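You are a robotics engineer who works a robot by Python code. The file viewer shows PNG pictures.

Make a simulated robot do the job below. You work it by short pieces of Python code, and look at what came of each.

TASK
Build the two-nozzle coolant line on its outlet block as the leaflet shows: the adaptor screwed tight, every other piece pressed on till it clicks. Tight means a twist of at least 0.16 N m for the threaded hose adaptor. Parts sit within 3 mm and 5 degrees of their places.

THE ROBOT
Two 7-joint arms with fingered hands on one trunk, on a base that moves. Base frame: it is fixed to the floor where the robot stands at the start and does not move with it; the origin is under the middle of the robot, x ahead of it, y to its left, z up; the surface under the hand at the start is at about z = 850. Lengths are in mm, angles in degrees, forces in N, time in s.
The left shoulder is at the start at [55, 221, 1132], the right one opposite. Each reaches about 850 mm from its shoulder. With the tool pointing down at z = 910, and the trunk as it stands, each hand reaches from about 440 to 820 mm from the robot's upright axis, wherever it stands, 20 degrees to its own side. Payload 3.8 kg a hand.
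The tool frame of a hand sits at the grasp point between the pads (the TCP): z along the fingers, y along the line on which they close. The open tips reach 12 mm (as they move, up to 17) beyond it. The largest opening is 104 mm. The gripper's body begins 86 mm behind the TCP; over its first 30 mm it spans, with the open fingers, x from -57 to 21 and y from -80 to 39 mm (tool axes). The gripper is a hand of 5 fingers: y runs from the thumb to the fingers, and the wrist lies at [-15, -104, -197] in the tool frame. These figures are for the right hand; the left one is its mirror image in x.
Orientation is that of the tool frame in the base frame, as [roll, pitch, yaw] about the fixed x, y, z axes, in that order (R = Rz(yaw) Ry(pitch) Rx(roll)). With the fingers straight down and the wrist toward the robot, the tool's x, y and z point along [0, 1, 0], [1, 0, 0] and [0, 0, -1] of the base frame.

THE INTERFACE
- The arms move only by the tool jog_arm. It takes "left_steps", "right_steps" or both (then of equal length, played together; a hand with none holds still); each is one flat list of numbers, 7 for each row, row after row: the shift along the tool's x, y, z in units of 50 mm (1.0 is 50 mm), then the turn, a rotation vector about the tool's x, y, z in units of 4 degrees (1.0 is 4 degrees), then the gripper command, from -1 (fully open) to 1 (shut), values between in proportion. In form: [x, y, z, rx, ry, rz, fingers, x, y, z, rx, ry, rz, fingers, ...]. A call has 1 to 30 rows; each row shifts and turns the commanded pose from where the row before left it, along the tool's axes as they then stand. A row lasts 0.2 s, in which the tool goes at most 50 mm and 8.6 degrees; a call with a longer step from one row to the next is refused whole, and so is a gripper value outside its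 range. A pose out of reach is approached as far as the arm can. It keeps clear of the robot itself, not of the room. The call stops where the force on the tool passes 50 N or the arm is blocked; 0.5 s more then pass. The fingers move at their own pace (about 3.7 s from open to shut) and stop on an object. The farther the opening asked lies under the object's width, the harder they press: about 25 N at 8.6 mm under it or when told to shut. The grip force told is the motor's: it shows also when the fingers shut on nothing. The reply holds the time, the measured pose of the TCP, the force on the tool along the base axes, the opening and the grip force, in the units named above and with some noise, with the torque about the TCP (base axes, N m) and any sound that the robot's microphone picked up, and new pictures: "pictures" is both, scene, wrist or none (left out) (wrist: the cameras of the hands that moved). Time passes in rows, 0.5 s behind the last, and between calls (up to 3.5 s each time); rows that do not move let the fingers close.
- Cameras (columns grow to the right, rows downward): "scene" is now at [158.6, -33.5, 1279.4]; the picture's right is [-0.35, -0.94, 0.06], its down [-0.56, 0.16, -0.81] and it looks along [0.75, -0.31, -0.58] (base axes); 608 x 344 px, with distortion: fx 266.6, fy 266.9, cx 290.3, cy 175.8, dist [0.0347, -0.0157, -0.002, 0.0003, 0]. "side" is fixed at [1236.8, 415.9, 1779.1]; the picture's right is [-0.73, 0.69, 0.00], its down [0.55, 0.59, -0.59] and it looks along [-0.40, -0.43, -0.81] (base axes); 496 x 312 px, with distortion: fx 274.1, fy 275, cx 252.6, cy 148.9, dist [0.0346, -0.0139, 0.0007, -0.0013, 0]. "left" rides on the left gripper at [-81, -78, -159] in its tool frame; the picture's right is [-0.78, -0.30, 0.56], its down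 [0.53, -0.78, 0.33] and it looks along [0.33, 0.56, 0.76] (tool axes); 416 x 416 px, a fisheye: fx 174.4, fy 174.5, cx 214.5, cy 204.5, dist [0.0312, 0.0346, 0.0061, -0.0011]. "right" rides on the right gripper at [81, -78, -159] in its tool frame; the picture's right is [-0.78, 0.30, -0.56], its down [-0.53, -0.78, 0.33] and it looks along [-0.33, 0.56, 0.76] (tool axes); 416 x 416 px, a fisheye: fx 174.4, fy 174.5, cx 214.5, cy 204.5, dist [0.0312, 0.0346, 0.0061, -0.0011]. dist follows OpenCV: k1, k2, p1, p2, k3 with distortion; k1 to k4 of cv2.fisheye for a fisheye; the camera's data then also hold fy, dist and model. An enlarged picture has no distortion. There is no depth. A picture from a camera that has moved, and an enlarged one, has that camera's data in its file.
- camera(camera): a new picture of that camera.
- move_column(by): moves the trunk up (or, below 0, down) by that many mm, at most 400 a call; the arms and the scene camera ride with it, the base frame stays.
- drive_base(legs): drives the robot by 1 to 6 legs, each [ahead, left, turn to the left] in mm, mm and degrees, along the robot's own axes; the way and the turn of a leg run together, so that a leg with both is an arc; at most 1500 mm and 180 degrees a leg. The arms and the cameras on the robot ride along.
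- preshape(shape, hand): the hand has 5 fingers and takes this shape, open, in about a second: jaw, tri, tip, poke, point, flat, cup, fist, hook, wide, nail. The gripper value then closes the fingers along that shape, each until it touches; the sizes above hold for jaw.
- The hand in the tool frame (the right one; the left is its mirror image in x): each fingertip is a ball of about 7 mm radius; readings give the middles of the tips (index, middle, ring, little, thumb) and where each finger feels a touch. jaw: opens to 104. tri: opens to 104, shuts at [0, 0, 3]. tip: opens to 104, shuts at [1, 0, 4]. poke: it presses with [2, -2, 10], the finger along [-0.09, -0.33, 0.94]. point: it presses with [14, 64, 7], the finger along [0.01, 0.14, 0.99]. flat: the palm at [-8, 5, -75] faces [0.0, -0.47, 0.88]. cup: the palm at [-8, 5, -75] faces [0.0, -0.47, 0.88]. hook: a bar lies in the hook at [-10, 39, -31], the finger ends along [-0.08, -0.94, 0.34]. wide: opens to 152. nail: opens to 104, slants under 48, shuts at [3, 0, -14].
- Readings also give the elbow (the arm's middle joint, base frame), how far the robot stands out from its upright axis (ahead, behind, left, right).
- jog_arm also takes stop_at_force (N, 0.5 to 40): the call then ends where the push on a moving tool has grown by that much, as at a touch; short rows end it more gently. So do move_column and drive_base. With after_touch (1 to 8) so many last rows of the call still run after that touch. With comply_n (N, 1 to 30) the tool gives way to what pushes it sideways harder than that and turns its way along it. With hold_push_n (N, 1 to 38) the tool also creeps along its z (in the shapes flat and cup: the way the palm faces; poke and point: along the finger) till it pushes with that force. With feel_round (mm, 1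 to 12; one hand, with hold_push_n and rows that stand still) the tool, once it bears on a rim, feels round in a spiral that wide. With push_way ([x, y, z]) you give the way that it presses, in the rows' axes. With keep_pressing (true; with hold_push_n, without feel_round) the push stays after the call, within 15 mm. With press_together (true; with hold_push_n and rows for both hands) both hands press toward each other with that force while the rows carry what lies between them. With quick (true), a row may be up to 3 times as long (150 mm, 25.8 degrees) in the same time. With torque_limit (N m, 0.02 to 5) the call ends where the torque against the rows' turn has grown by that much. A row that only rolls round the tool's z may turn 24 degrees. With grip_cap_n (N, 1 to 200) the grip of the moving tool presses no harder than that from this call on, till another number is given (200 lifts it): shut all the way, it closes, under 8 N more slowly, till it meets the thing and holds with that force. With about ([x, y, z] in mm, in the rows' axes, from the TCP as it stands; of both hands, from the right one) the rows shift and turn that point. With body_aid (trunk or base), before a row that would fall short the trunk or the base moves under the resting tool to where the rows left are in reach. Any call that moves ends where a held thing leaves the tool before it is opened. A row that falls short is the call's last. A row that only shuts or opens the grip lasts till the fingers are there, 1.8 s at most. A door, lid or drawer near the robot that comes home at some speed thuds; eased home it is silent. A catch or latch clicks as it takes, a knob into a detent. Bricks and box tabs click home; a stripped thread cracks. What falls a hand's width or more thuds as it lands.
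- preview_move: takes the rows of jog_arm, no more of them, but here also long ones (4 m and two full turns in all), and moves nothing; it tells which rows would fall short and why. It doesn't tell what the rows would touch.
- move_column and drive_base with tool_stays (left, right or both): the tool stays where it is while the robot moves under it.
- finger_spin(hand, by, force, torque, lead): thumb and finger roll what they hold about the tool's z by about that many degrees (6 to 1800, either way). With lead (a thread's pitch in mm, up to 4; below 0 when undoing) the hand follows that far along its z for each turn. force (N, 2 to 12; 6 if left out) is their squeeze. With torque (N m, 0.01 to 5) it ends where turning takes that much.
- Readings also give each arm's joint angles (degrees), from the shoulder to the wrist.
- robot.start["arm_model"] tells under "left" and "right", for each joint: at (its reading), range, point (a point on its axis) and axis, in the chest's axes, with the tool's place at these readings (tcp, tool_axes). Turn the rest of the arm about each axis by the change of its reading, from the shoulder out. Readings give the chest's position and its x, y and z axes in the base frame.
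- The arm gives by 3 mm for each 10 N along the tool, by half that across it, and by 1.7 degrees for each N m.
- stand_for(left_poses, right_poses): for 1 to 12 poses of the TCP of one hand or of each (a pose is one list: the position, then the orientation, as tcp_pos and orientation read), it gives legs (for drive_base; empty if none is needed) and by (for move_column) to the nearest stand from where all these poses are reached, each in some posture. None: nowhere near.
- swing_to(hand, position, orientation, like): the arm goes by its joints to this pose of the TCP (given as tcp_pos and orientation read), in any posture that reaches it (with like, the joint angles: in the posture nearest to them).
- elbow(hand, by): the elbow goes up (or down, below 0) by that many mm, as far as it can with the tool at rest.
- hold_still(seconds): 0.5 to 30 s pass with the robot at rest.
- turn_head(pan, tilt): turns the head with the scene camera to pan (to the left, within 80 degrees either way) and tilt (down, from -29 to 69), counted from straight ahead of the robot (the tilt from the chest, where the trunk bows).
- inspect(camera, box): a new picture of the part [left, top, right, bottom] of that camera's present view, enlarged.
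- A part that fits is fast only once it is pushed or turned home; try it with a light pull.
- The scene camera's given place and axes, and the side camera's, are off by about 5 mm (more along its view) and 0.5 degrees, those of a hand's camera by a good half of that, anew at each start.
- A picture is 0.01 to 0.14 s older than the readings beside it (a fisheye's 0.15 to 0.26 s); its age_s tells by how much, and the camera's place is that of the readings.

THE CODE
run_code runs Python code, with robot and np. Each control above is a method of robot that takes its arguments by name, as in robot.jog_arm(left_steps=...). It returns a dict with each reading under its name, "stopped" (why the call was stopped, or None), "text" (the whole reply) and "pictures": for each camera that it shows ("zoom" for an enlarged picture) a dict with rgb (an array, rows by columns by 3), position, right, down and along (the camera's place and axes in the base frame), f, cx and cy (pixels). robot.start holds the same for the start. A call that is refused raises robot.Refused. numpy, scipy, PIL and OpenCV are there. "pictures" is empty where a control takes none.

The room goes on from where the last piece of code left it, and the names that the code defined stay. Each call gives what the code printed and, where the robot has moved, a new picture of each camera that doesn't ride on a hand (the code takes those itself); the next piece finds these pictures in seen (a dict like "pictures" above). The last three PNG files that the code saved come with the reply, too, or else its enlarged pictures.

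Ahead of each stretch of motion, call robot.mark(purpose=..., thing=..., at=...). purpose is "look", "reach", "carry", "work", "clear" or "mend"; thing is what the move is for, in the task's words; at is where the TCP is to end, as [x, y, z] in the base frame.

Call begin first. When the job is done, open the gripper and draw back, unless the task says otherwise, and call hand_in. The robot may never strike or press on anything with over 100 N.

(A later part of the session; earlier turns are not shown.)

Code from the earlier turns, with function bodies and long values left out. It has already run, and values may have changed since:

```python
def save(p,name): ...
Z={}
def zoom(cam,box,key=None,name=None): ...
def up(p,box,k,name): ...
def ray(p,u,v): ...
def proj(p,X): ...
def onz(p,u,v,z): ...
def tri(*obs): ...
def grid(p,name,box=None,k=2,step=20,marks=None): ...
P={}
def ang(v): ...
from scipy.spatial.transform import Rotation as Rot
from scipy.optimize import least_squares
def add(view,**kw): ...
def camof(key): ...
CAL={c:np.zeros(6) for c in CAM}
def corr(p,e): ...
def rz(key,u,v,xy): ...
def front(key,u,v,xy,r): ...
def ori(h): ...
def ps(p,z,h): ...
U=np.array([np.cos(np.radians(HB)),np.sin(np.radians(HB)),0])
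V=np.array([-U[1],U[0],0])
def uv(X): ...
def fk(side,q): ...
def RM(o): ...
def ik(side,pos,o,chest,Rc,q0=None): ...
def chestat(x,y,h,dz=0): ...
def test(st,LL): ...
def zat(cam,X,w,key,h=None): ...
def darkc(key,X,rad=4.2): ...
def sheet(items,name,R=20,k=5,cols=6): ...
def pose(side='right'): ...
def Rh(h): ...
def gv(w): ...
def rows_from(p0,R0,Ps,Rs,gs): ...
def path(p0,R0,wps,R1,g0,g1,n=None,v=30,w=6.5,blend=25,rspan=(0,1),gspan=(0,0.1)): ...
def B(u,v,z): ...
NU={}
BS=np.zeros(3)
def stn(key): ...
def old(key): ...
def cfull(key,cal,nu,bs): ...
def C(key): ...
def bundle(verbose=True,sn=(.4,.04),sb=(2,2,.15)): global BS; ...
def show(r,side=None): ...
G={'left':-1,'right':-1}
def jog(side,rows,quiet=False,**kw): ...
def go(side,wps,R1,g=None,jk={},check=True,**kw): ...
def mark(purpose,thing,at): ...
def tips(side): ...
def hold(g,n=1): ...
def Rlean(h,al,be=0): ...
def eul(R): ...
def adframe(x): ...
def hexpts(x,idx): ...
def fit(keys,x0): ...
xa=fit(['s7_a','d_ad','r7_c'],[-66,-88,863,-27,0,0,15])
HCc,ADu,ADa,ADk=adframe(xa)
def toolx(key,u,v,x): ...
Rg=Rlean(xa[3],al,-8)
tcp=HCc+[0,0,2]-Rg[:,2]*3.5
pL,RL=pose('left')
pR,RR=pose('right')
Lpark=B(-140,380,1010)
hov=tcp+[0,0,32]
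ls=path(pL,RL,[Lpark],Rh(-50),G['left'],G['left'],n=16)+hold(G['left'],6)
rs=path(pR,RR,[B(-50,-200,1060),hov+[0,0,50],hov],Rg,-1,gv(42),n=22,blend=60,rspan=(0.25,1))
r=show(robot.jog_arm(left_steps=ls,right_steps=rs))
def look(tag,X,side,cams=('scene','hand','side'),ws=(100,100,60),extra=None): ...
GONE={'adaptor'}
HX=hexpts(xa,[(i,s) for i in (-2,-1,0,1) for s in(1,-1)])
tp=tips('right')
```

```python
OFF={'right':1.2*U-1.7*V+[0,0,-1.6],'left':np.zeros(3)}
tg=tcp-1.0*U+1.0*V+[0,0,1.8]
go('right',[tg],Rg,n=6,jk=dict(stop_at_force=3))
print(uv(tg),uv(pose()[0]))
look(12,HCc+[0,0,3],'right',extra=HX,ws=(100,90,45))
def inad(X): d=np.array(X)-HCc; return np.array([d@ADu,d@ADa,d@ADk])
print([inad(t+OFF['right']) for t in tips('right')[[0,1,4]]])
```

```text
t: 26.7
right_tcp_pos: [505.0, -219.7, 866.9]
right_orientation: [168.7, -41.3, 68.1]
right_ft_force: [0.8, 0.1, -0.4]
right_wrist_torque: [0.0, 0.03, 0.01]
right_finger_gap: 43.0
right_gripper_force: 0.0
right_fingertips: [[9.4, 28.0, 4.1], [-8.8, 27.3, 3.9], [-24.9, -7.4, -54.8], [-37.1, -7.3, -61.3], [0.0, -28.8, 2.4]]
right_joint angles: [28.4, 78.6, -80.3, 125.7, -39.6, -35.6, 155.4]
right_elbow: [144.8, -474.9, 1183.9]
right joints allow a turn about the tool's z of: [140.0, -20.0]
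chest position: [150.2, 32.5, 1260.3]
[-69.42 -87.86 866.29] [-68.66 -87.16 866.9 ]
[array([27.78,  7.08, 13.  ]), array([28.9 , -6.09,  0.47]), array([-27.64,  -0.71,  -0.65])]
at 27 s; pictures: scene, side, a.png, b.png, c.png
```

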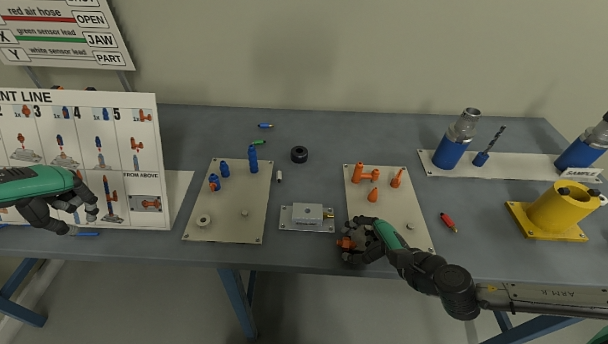

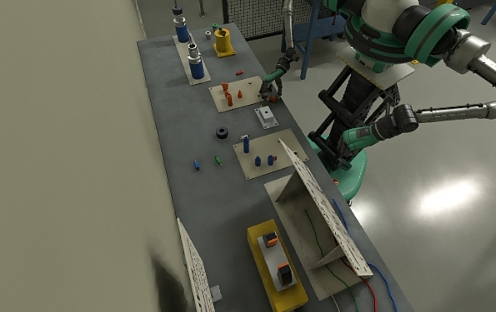

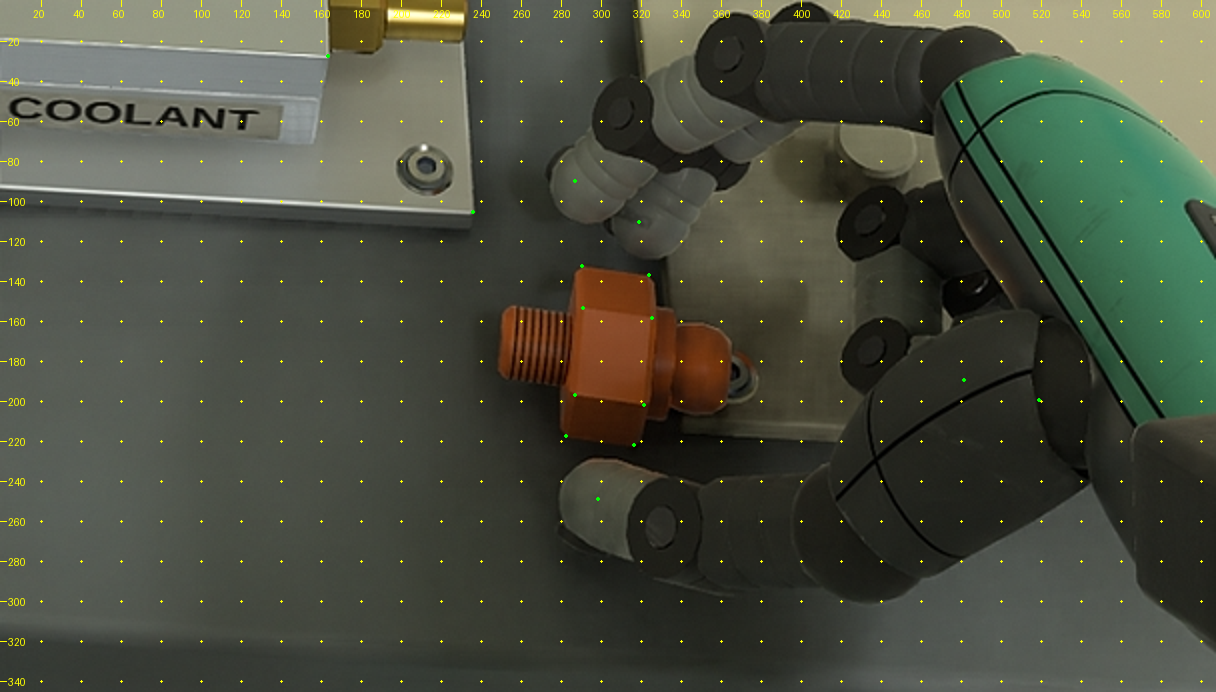

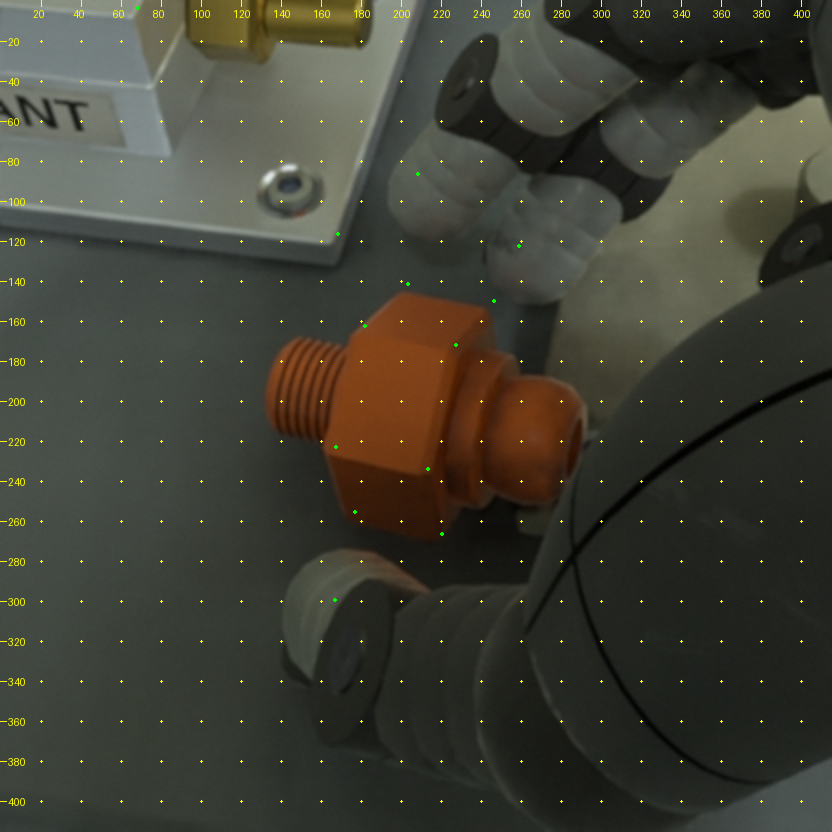

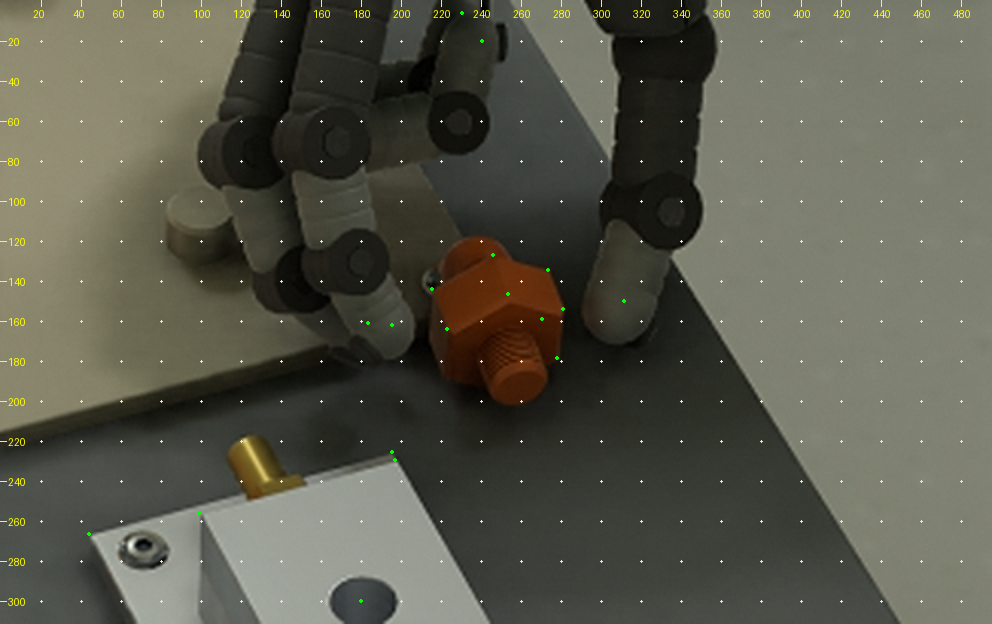

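```python
p,R=pose();Rg2=Rlean(xa[3],43,-11)
go('right',[p+[0,0,-2.8]-0.4*ADa],Rg2,n=2,jk=dict(stop_at_force=3))
print([inad(t+OFF['right']) for t in tips('right')[[0,1,4]]])
```

```text
t: 27.9
right_tcp_pos: [505.5, -221.8, 866.7]
right_orientation: [166.7, -42.4, 69.4]
right_ft_force: [-0.1, 1.1, 1.3]
right_wrist_torque: [0.03, 0.04, -0.02]
right_finger_gap: 43.3
right_gripper_force: 0.1
right_fingertips: [[9.4, 28.0, 4.1], [-8.8, 27.3, 3.9], [-24.9, -7.4, -54.8], [-37.1, -7.3, -61.3], [1.4, -28.6, 3.2]]
right_touch: [-, -, -, -, [-4.6, -31.1, 11.1]]
right_joint angles: [27.0, 78.2, -80.0, 124.7, -44.7, -36.0, 159.5]
right_elbow: [141.0, -474.3, 1182.5]
right joints allow a turn about the tool's z of: [140.0, -20.0]
chest position: [150.2, 32.7, 1260.3]
stopped in row 2 (right hand): the force on the tool changed by as much as was asked; the commanded pose now lies on the row's line, as far along as the tool got
STOPPED stopped in row 2 (right hand): the force on the tool changed by as much as was asked; the commanded pose now lies on the row's line, as far along as the tool got
[array([29.08,  5.28, 13.57]), array([30.48, -7.6 ,  0.77]), array([-25.88,  -0.54,  -1.05])]
at 28 s; pictures: scene, side
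```

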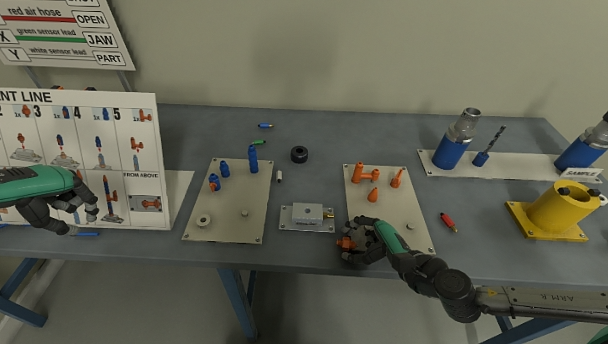

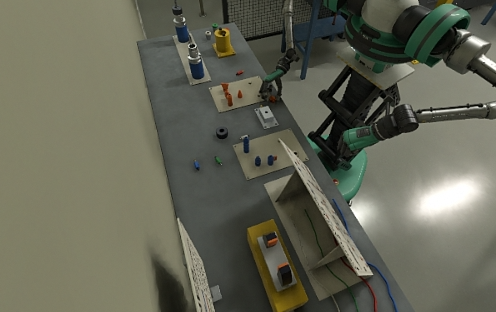

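```python
look(13,HCc+[0,0,3],'right',extra=HX,ws=(100,90,45))
grid(Z['s13_a'],'a.png',box=(220,50,420,290),k=4,step=10,marks=proj(C('s13_a'),list(tips('right'))+list(HX)))
```

```text
at 28 s; pictures: b.png, c.png, a.png
```

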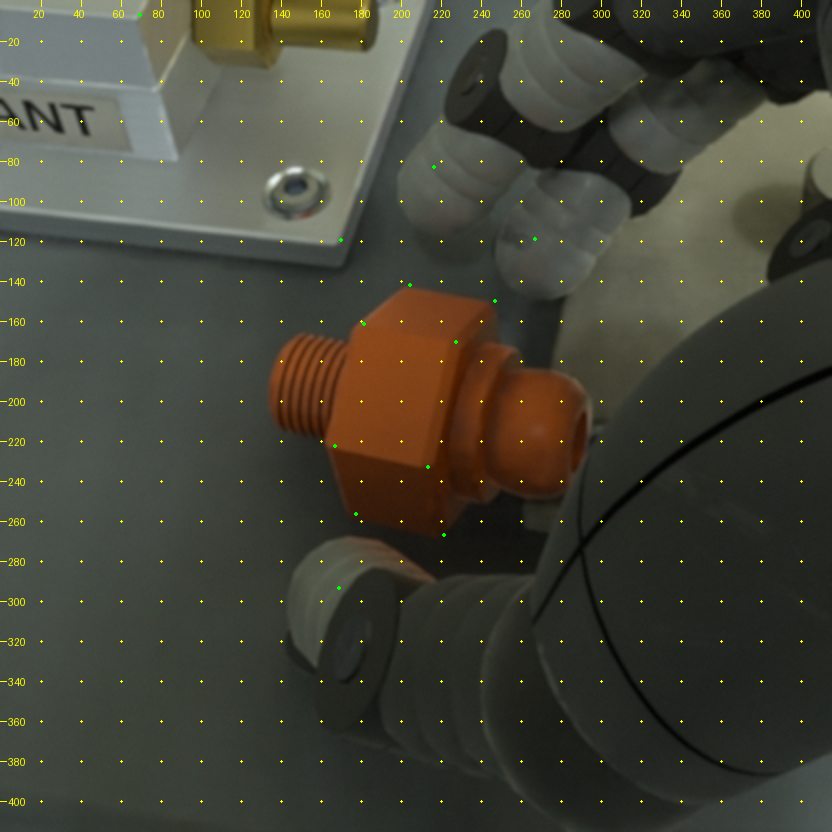

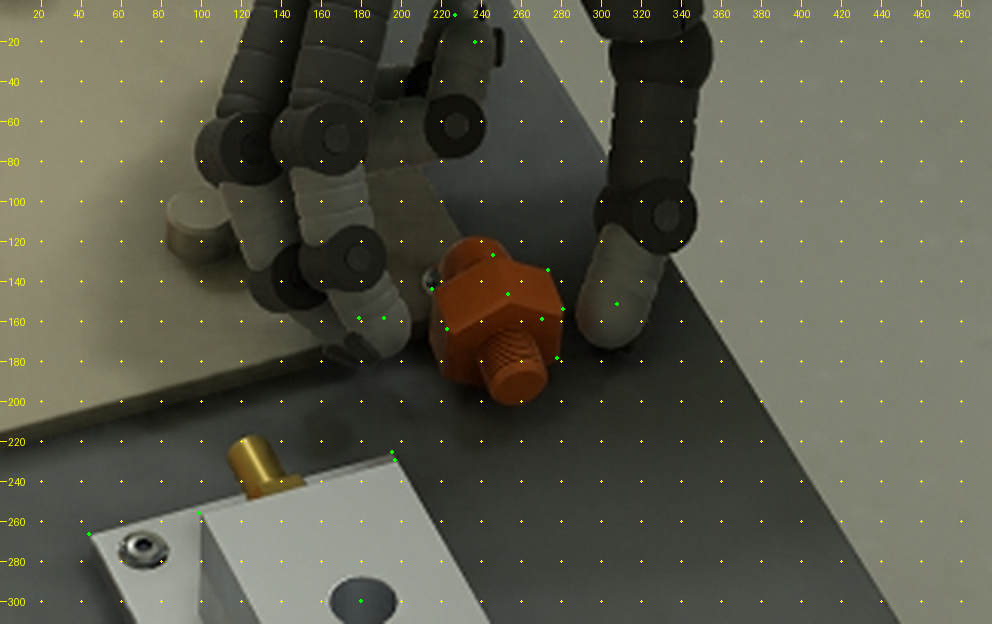

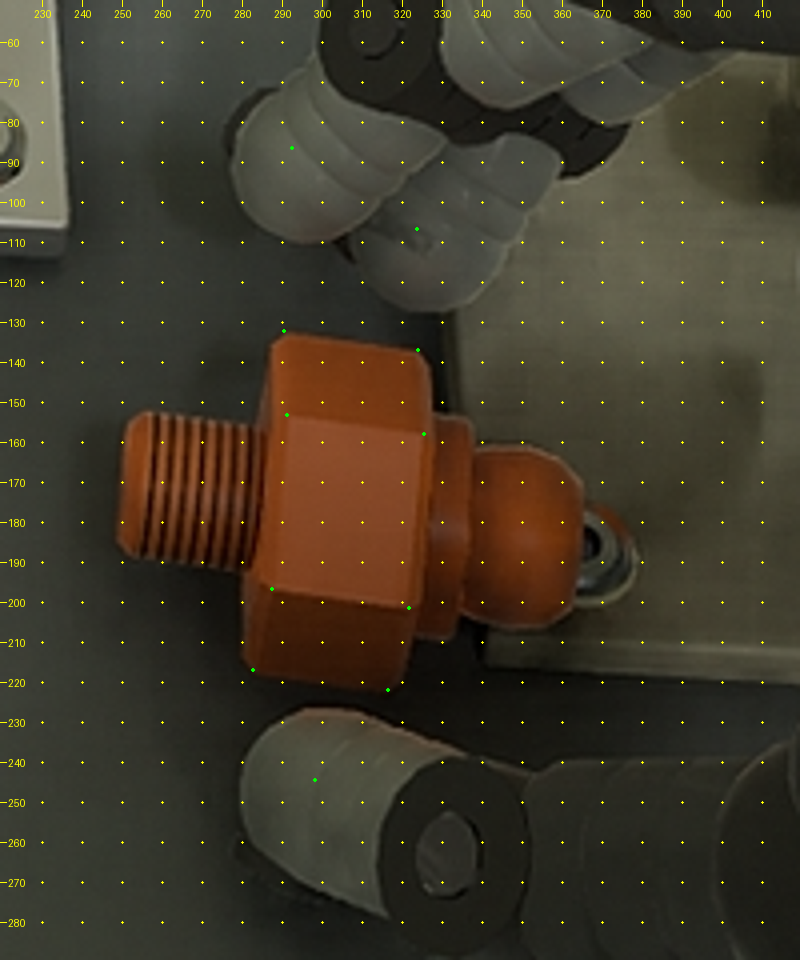

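```python
jog('right',hold(gv(10),6),grip_cap_n=5)
look(14,HCc+[0,0,3],'right',extra=HX,ws=(100,90,45))
grid(Z['s14_a'],'a.png',box=(220,50,420,290),k=4,step=10,marks=proj(C('s14_a'),list(tips('right'))+list(HX)))
print([inad(t+OFF['right']) for t in tips('right')[[0,1,4]]])
```

```text
t: 29.6
right_tcp_pos: [505.5, -221.8, 866.4]
right_orientation: [167.2, -41.8, 69.1]
right_ft_force: [1.4, -0.4, 0.7]
right_mean force: [0.34, -0.04, 0.55]
right_wrist_torque: [0.02, 0.0, 0.04]
right_finger_gap: 22.5
right_gripper_force: 3.5
right_fingertips: [[9.3, 18.6, 4.4], [-8.6, 17.8, 3.5], [-24.8, -5.3, -60.1], [-35.7, -7.0, -67.0], [0.6, -20.0, 3.6]]
right_touch: [[8.0, 11.7, 4.1], [-8.0, 14.7, 1.6], -, -, [0.6, -14.8, 2.5]]
right_joint angles: [27.4, 78.3, -80.1, 125.0, -43.0, -36.0, 157.9]
right_elbow: [144.0, -474.1, 1184.9]
right joints allow a turn about the tool's z of: [140.0, -20.0]
chest position: [150.3, 32.6, 1260.3]
[array([19.89,  5.6 , 11.2 ]), array([21.02, -7.71, -0.78]), array([-17.29,  -0.95,  -0.68])]
at 30 s; pictures: scene, side, b.png, c.png, a.png
```

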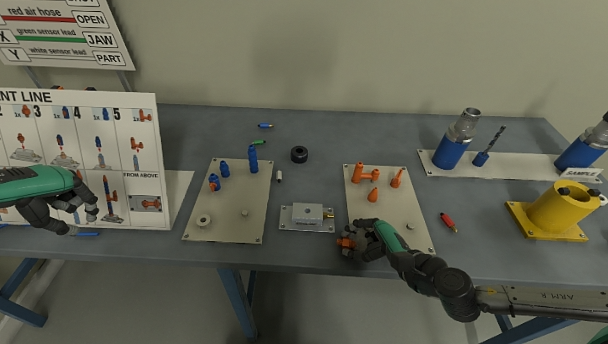

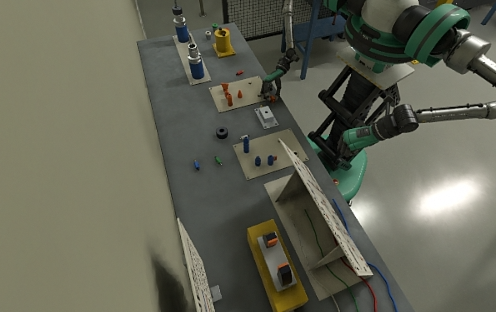

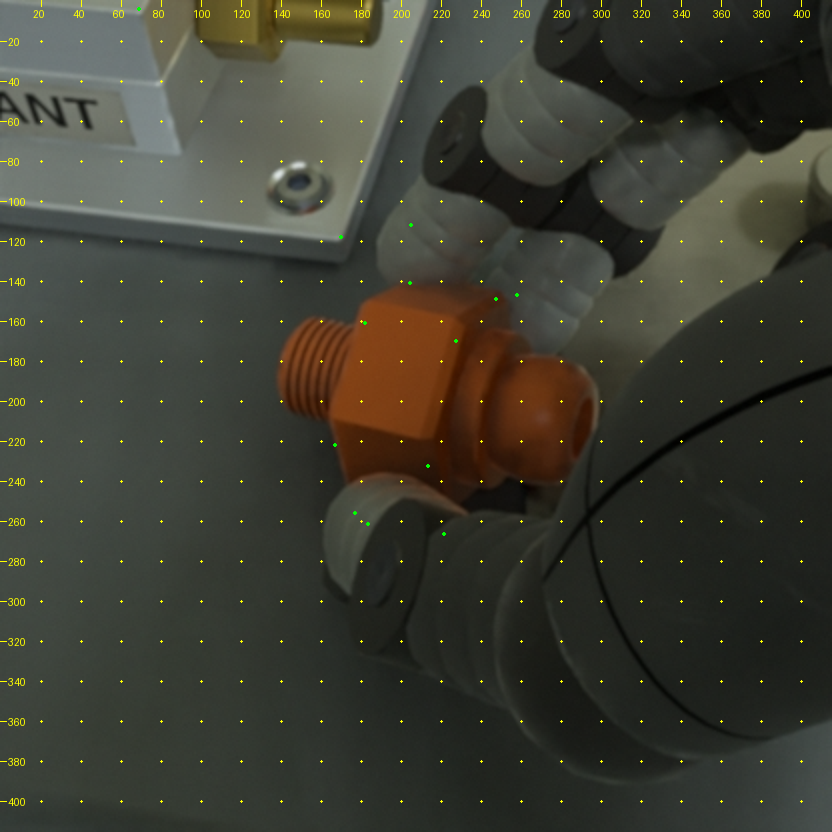

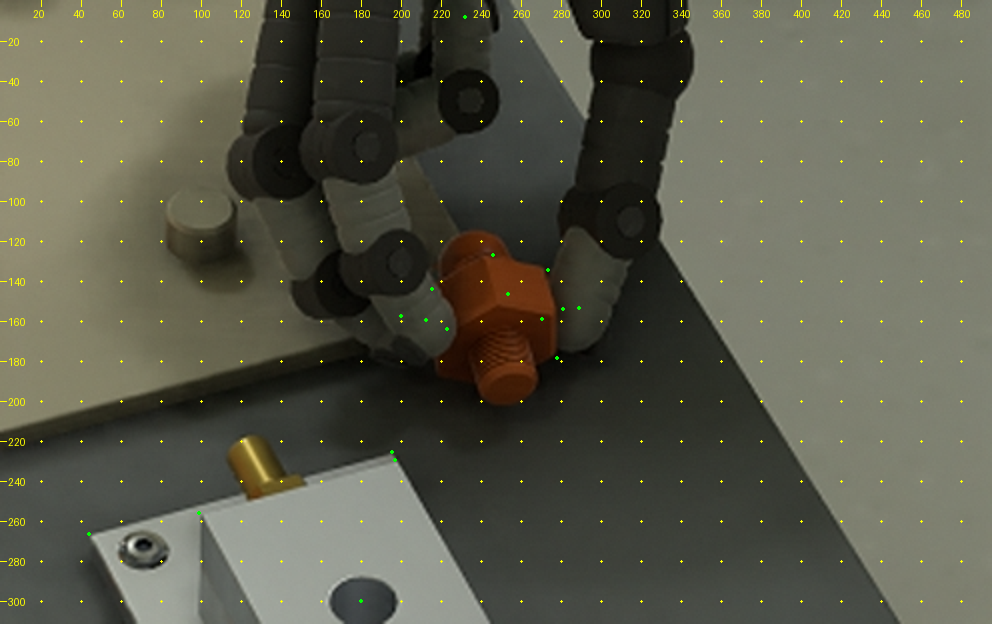

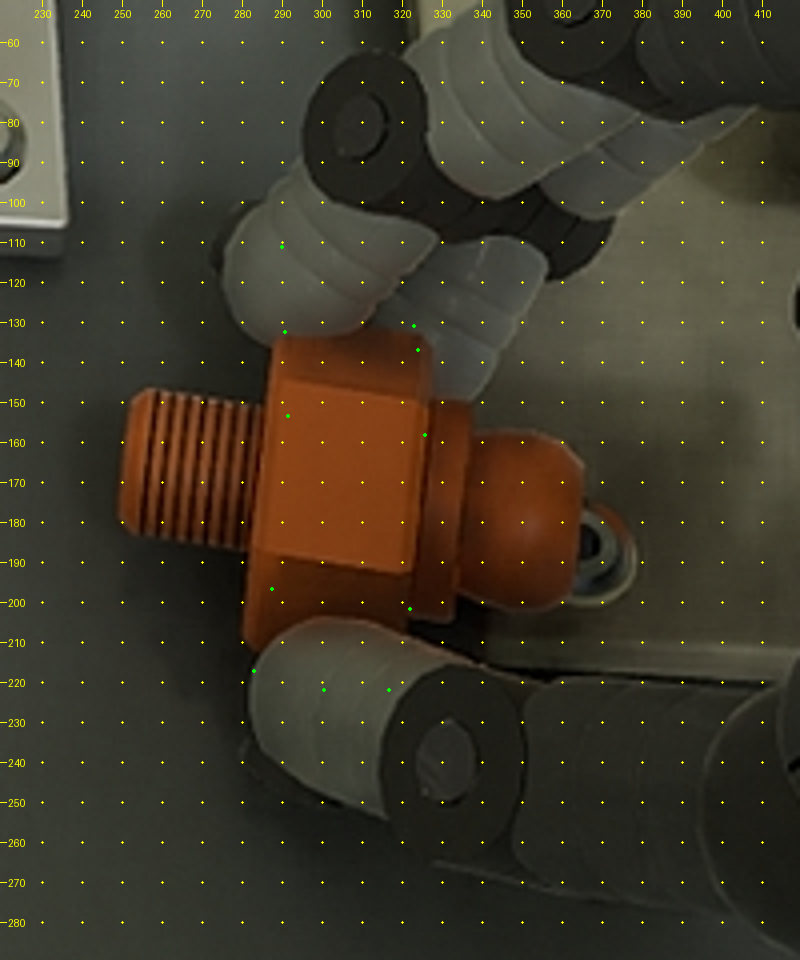

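```python
p,R=pose()
go('right',[p+[0,0,9]],R,n=4,jk=dict(grip_cap_n=6))
def hz(key,side='right',w=80,c=(0,0,3)):
    p,R=pose(side);return zat(side,p+R@np.array(c,float),w,key)
look(15,HCc+[0,0,12],'right',extra=HX+[0,0,9],ws=(100,90,45))
grid(Z['s15_a'],'a.png',box=(220,50,420,290),k=4,step=10,marks=proj(C('s15_a'),list(tips('right'))+list(HX+[0,0,9])))
```

```text
t: 30.8
right_tcp_pos: [505.7, -219.7, 875.0]
right_orientation: [167.2, -41.9, 69.0]
right_ft_force: [0.8, 0.1, -0.7]
right_wrist_torque: [0.02, 0.04, -0.02]
right_finger_gap: 21.2
right_gripper_force: 3.9
right_fingertips: [[9.3, 18.6, 4.4], [-8.8, 16.9, 4.2], [-25.6, -5.5, -63.1], [-36.5, -6.4, -68.7], [0.6, -20.0, 3.6]]
right_touch: [[7.7, 12.2, 4.5], [-6.3, 12.6, 2.7], -, -, [0.8, -13.8, 1.3]]
right_joint angles: [27.8, 79.5, -79.7, 126.8, -41.2, -36.2, 156.5]
right_elbow: [141.3, -475.7, 1186.6]
right joints allow a turn about the tool's z of: [140.0, -20.0]
chest position: [150.3, 32.5, 1260.3]
at 31 s; pictures: scene, side, b.png, c.png, a.png
```

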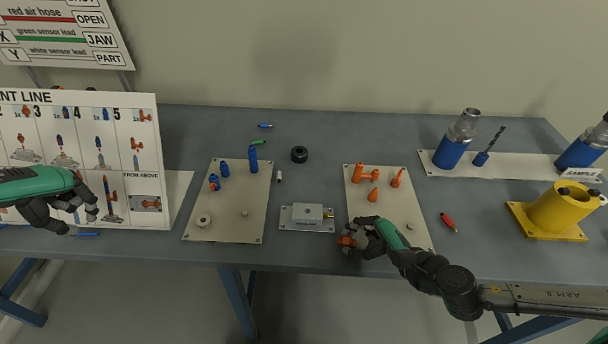

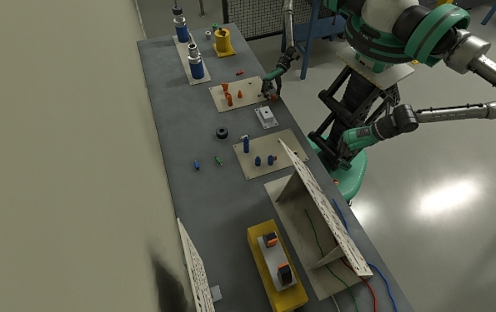

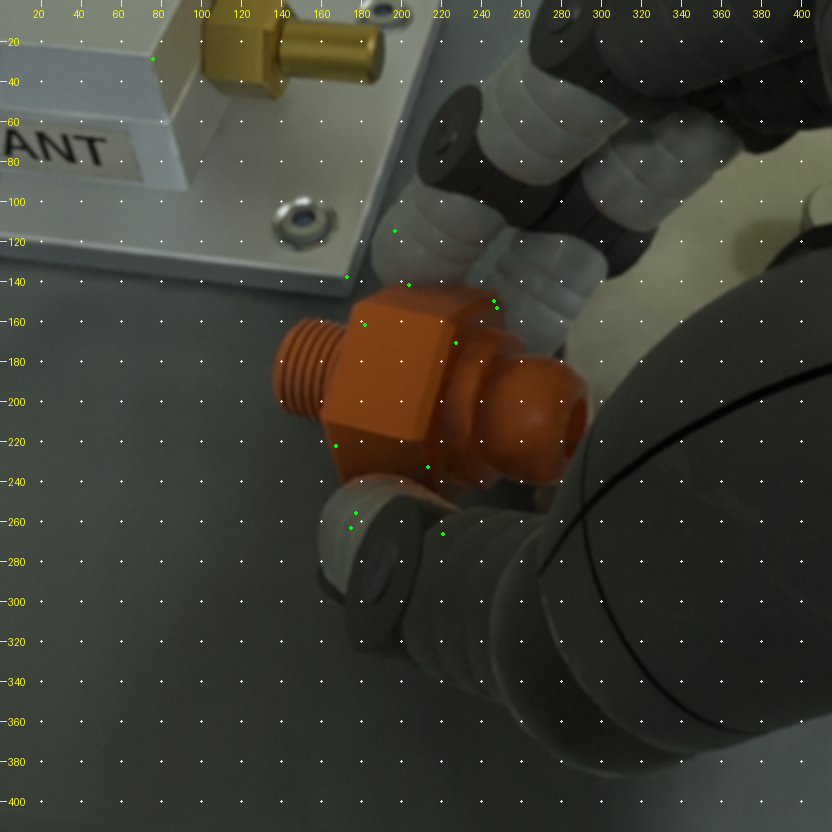

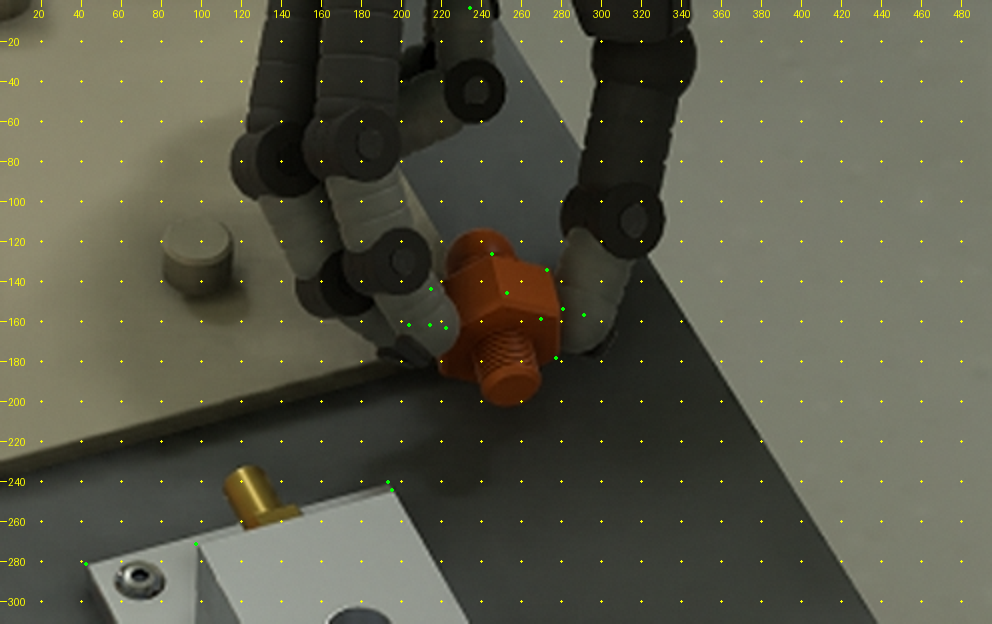

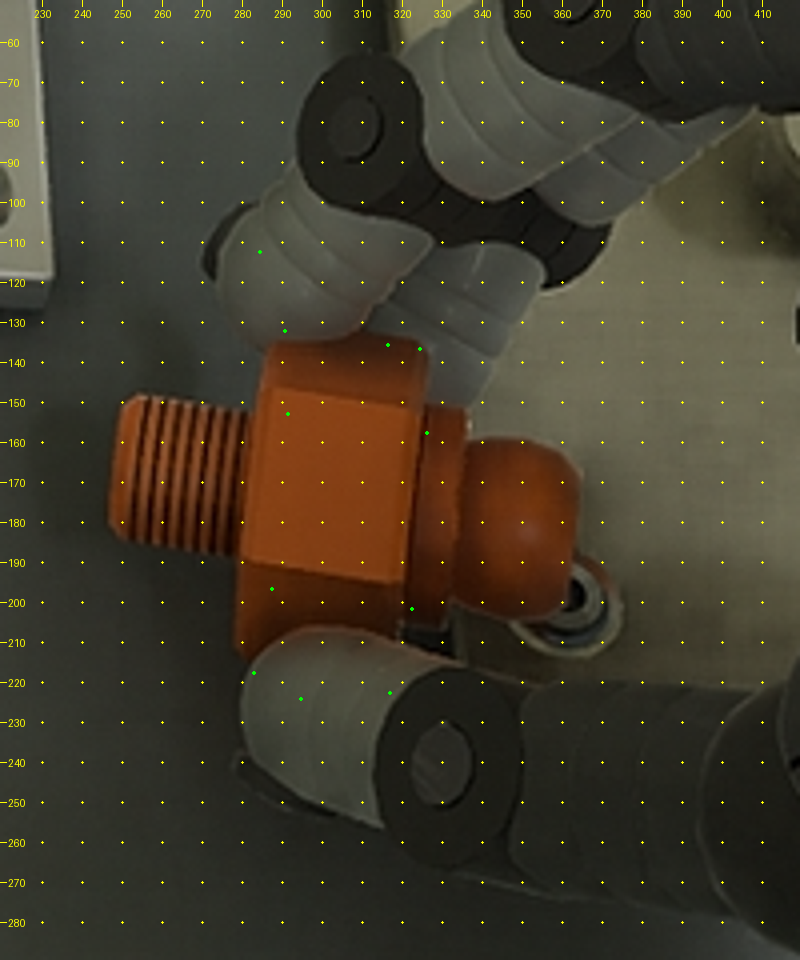

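```python
p,R=pose();H=P['hole'].copy()
a_t=R.T@ADa;c_t=np.array([0,-0.7,3.8]);print(a_t)
def align(R,a_t,to=(0,0,-1)):
    a=R@a_t;a=a/np.linalg.norm(a);ax=np.cross(a,to);return Rot.from_rotvec(ax/np.linalg.norm(ax)*np.arccos(a@np.array(to))).as_matrix()@R
R1=align(Rlean(10,-45),a_t)
tg=H+[0,0,19+10]-R1@c_t-OFF['right']
mark('mend','threaded hose adaptor',tg-[0,0,14])
go('right',[p+[5,-2,50],tg+[0,0,12],tg],R1,n=24,blend=30,rspan=(0.12,0.95))
look(16,H+[0,0,22],'right',ws=(100,100,45))
```

```text
[ 0.71 -0.01  0.71]
t: 35.9
right_tcp_pos: [601.0, -162.3, 917.4]
right_orientation: [179.2, 44.8, 99.7]
right_ft_force: [0.3, 0.0, 0.6]
right_wrist_torque: [0.01, 0.03, 0.01]
right_finger_gap: 21.3
right_gripper_force: 4.4
right_fingertips: [[9.0, 16.3, 4.3], [-8.8, 16.9, 4.2], [-25.6, -5.5, -63.1], [-36.5, -6.4, -68.7], [0.6, -20.0, 3.6]]
right_touch: [[7.9, 11.7, 4.6], [-5.0, 13.0, 1.4], -, -, [1.1, -14.1, 2.9]]
right_joint angles: [61.2, 31.4, -91.8, 111.0, 4.5, -98.1, 45.6]
right_elbow: [348.2, -354.8, 1120.1]
right joints allow a turn about the tool's z of: [90.0, -210.0]
chest position: [150.3, 32.6, 1260.8]
at 36 s; pictures: scene, side, a.png, b.png, c.png
```

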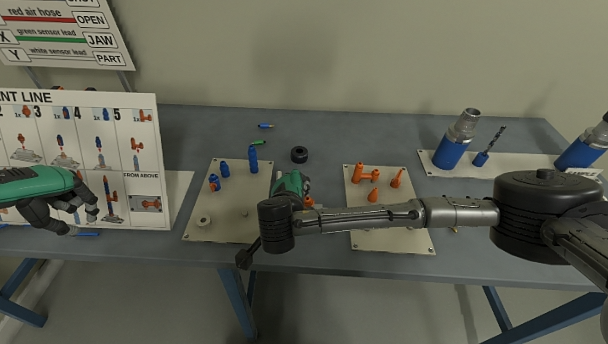

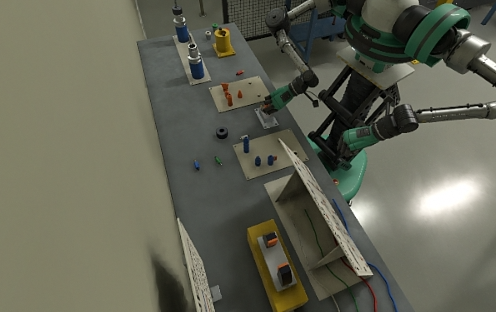

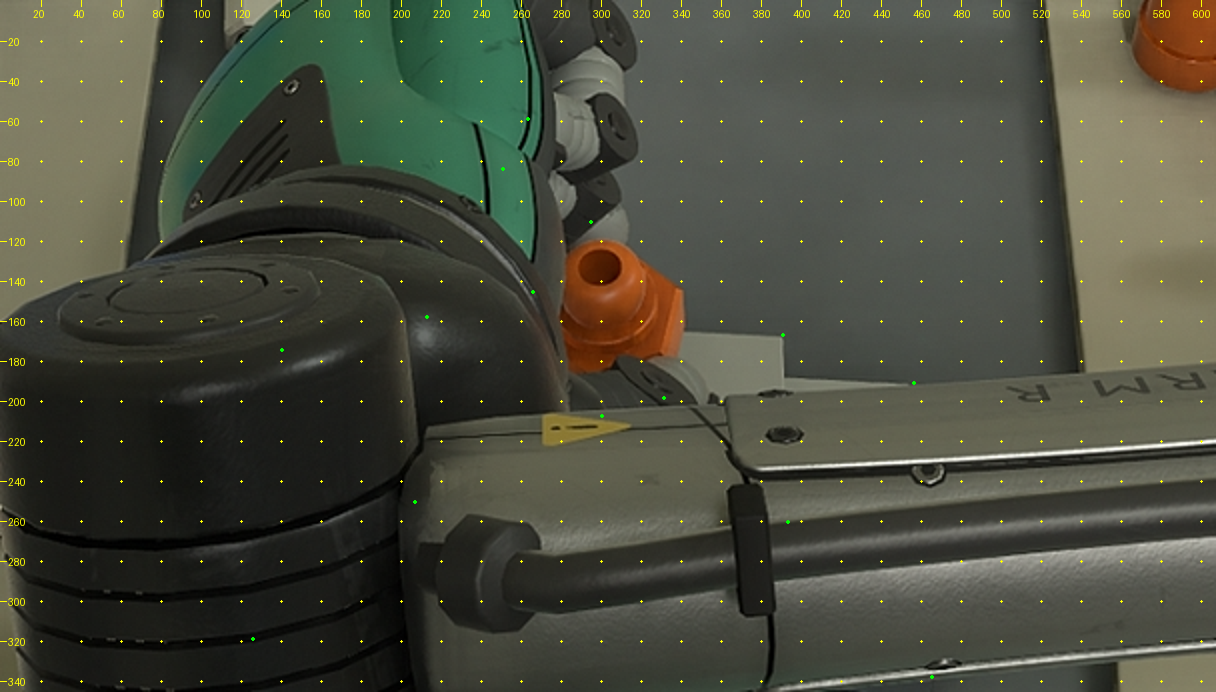

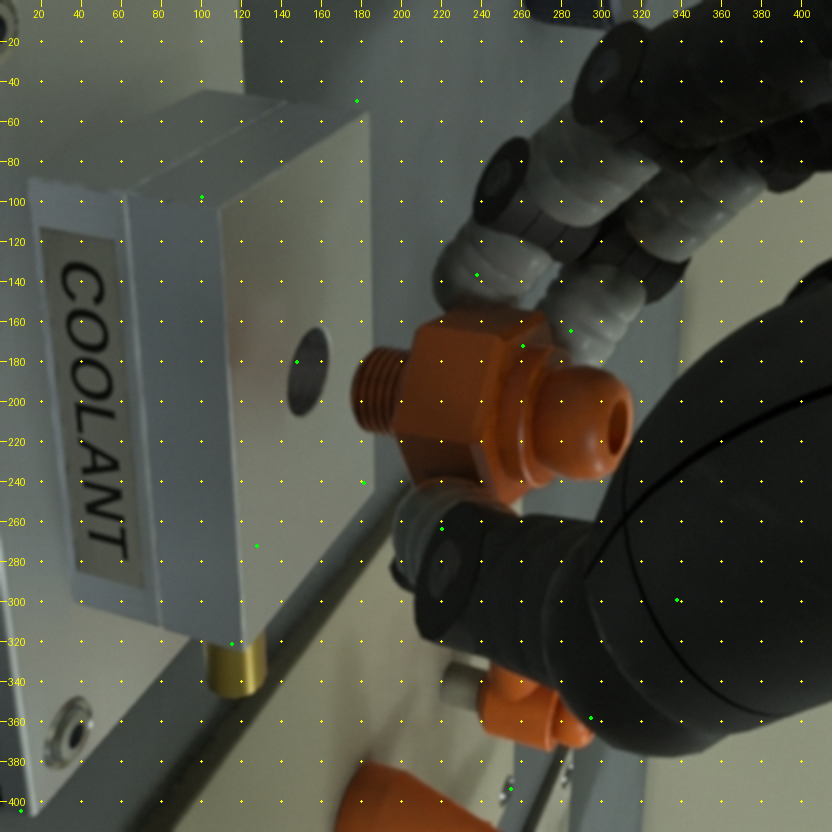

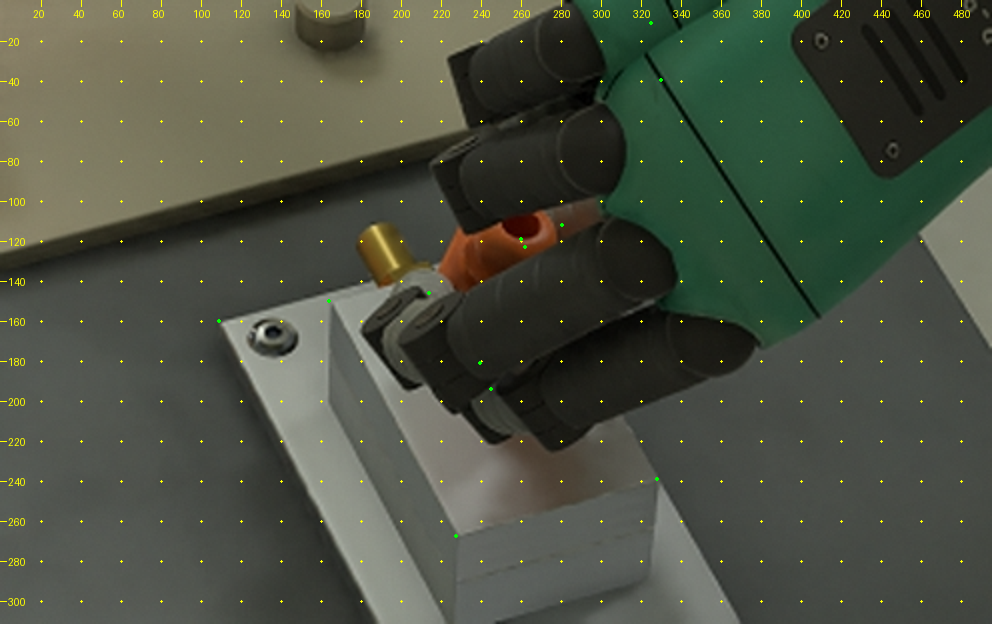

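```python
def resect(key,more=(),**kw):
    st=stn(key);obs=[(key,P[k],c) for k,c in kw.items()]+list(more)
    def f(e):
        r=[]
        for ky,X,c in obs: r+=list((proj(cfull(ky,CAL,{st:e},BS),X)-c)/0.6)
        return np.concatenate([r,e/np.repeat([1.2,.15],3)])
    s=least_squares(f,np.zeros(6));NU[st]=s.x;print(key,s.x,np.abs(s.fun[:-6]).max()*.6)
resect('r16_a',hole=(153.5,185),b_nl=(109,103.5),b_fl=(183.5,54),b_nr=(121.5,324),b_fr=(186.5,244.5),p_nr=(16,407.5))
X,res=tri((C('r16_a'),308.3,213),(C('s16_a'),299.3,132),(C('d_16'),260,110.5));print('top',uv(X),res)
zat('left',H+[0,0,22],45,'l16_a');grid(Z['l16_a'],'a.png',marks=proj(C('l16_a'),list(P.values())+[X-[0,0,d] for d in (0,41)]))
def ring(c,r,n=24,ax=(0,0,1)):
    ax=np.array(ax,float);ax/=np.linalg.norm(ax);e1=np.cross(ax,[1,0,0]);e1/=np.linalg.norm(e1);e2=np.cross(ax,e1)
    return [np.array(c)+r*(np.cos(t)*e1+np.sin(t)*e2) for t in np.linspace(0,2*np.pi,n,endpoint=False)]
grid(Z['r16_a'],'b.png',box=(130,130,330,270),k=6,step=10,marks=proj(C('r16_a'),ring(H,7)+ring(X-[0,0,39.5],6.5)+ring(X,4)))
```

```text
r16_a [-1.68 -1.28 -1.13  0.05 -0.   -0.11] 0.8805019887580557
top [ -2.93   3.16 932.33] [0.22660025255237007, 0.23434923701307436, 0.11818230968547767]
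at 36 s; pictures: a.png, b.png
```

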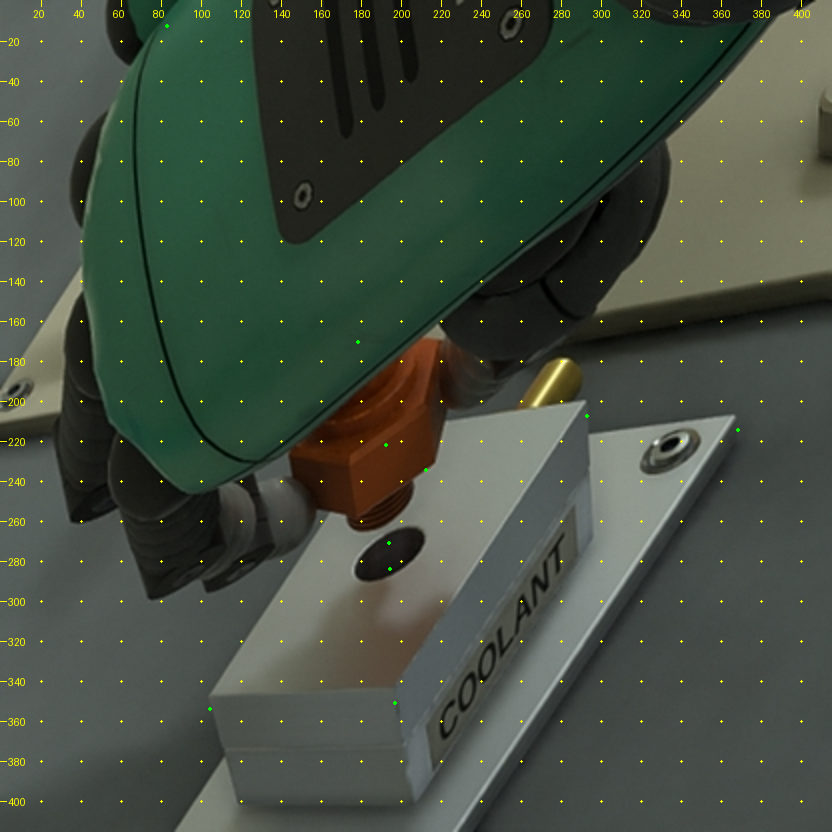

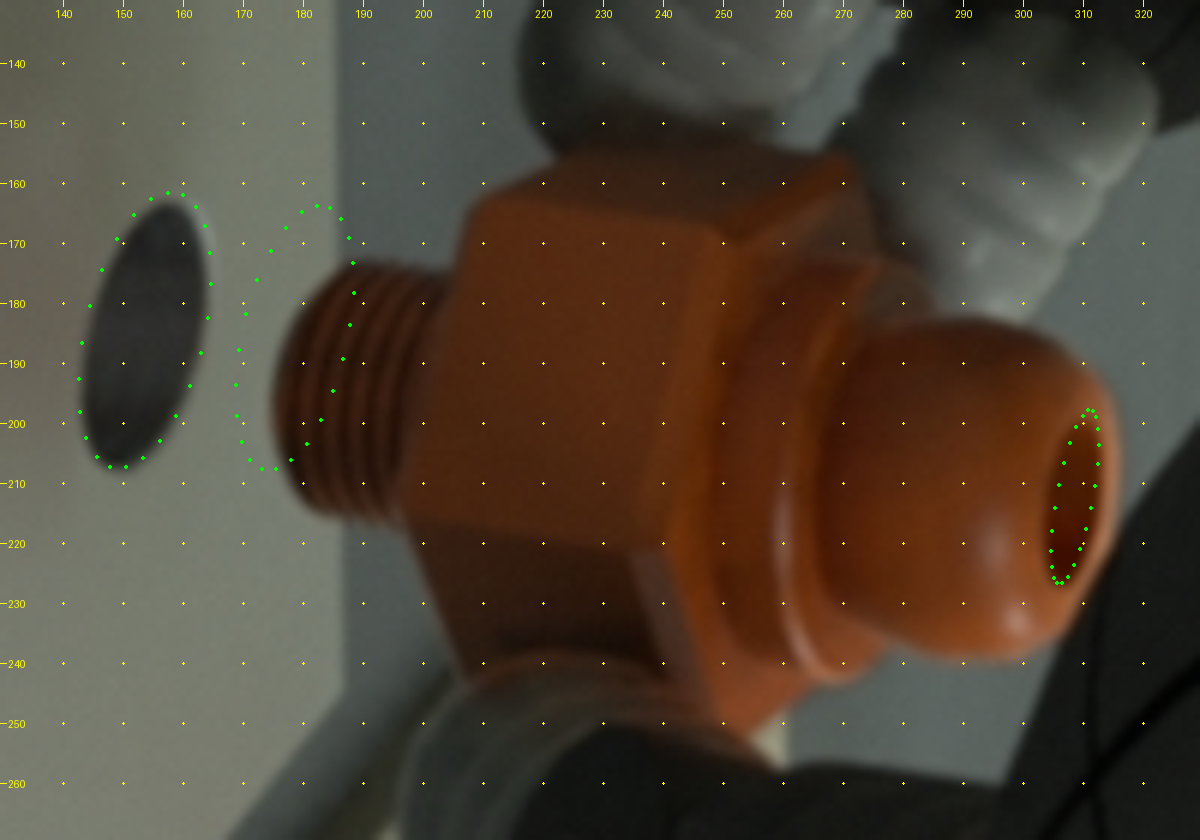

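```python
resect('l16_a',hole=(194.3,276),b_nl=(196.5,343),b_fl=(104,346.7),b_nr=(292,199.3),p_nr=(367.5,206.7))
def upframe(x):
    R=Rot.from_rotvec(np.radians([x[3],x[4],0])).as_matrix()@Rot.from_euler('z',x[5],degrees=True).as_matrix();return B(*x[:3]),R
def hx(i,z): return [15*np.cos(np.radians(60*i)),15*np.sin(np.radians(60*i)),z]
def fitup(obs,x0):
    def f(x):
        c,R=upframe(x);return np.concatenate([w*(proj(C(k),c+R@np.array(m,float))-[u,v]) for k,m,u,v,w in obs])
    s=least_squares(f,x0);c,R=upframe(s.x);print(s.x,np.round(s.fun,1),'axis uv',np.degrees([R[:,2]@U,R[:,2]@V]));return c,R
obs=[('r16_a',[0,0,22],308.3,213,1),('s16_a',[0,0,22],299.3,132,1),('d_16',[0,0,22],260,110.5,1),
('r16_a',hx(0,-6),209.5,161.5,1),('r16_a',hx(1,-6),199.5,215,1),('r16_a',hx(0,6),246,166.5,1),('r16_a',hx(1,6),235,221,1),('r16_a',[0,0,-17.5],184.7,194,.7)]
c,Ra=fitup(obs,[0,0,910,0,0,90])
mk=[c+Ra@np.array(hx(i,z)) for i in range(6) for z in(-6,6)]+ring(c-17.5*Ra[:,2],6.3,ax=Ra[:,2])
grid(Z['l16_a'],'a.png',box=(120,150,260,300),k=6,step=10,marks=proj(C('l16_a'),mk+ring(H,7)))
grid(Z['r16_a'],'b.png',box=(130,130,330,270),k=6,step=10,marks=proj(C('r16_a'),mk))
grid(Z['s16_a'],'c.png',box=(260,100,370,210),k=6,step=10,marks=proj(C('s16_a'),mk))
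print('tip',uv(c-19*Ra[:,2]))
```

```text
l16_a [-0.15  1.78  0.15 -0.13  0.06  0.09] 0.45905712420122313
[ -1.35   0.93 911.12  -6.87  -1.08  85.88] [ 2.8 -0.7  0.2 -0.9 -0.5 -1.2 -1.4  0.2 -4.3 -0.3  1.2 -0.   0.1  0.1  0.9  0.1] axis uv [-3.65  5.9 ]
tip [ -0.14  -1.03 892.26]
at 36 s; pictures: a.png, b.png, c.png
```

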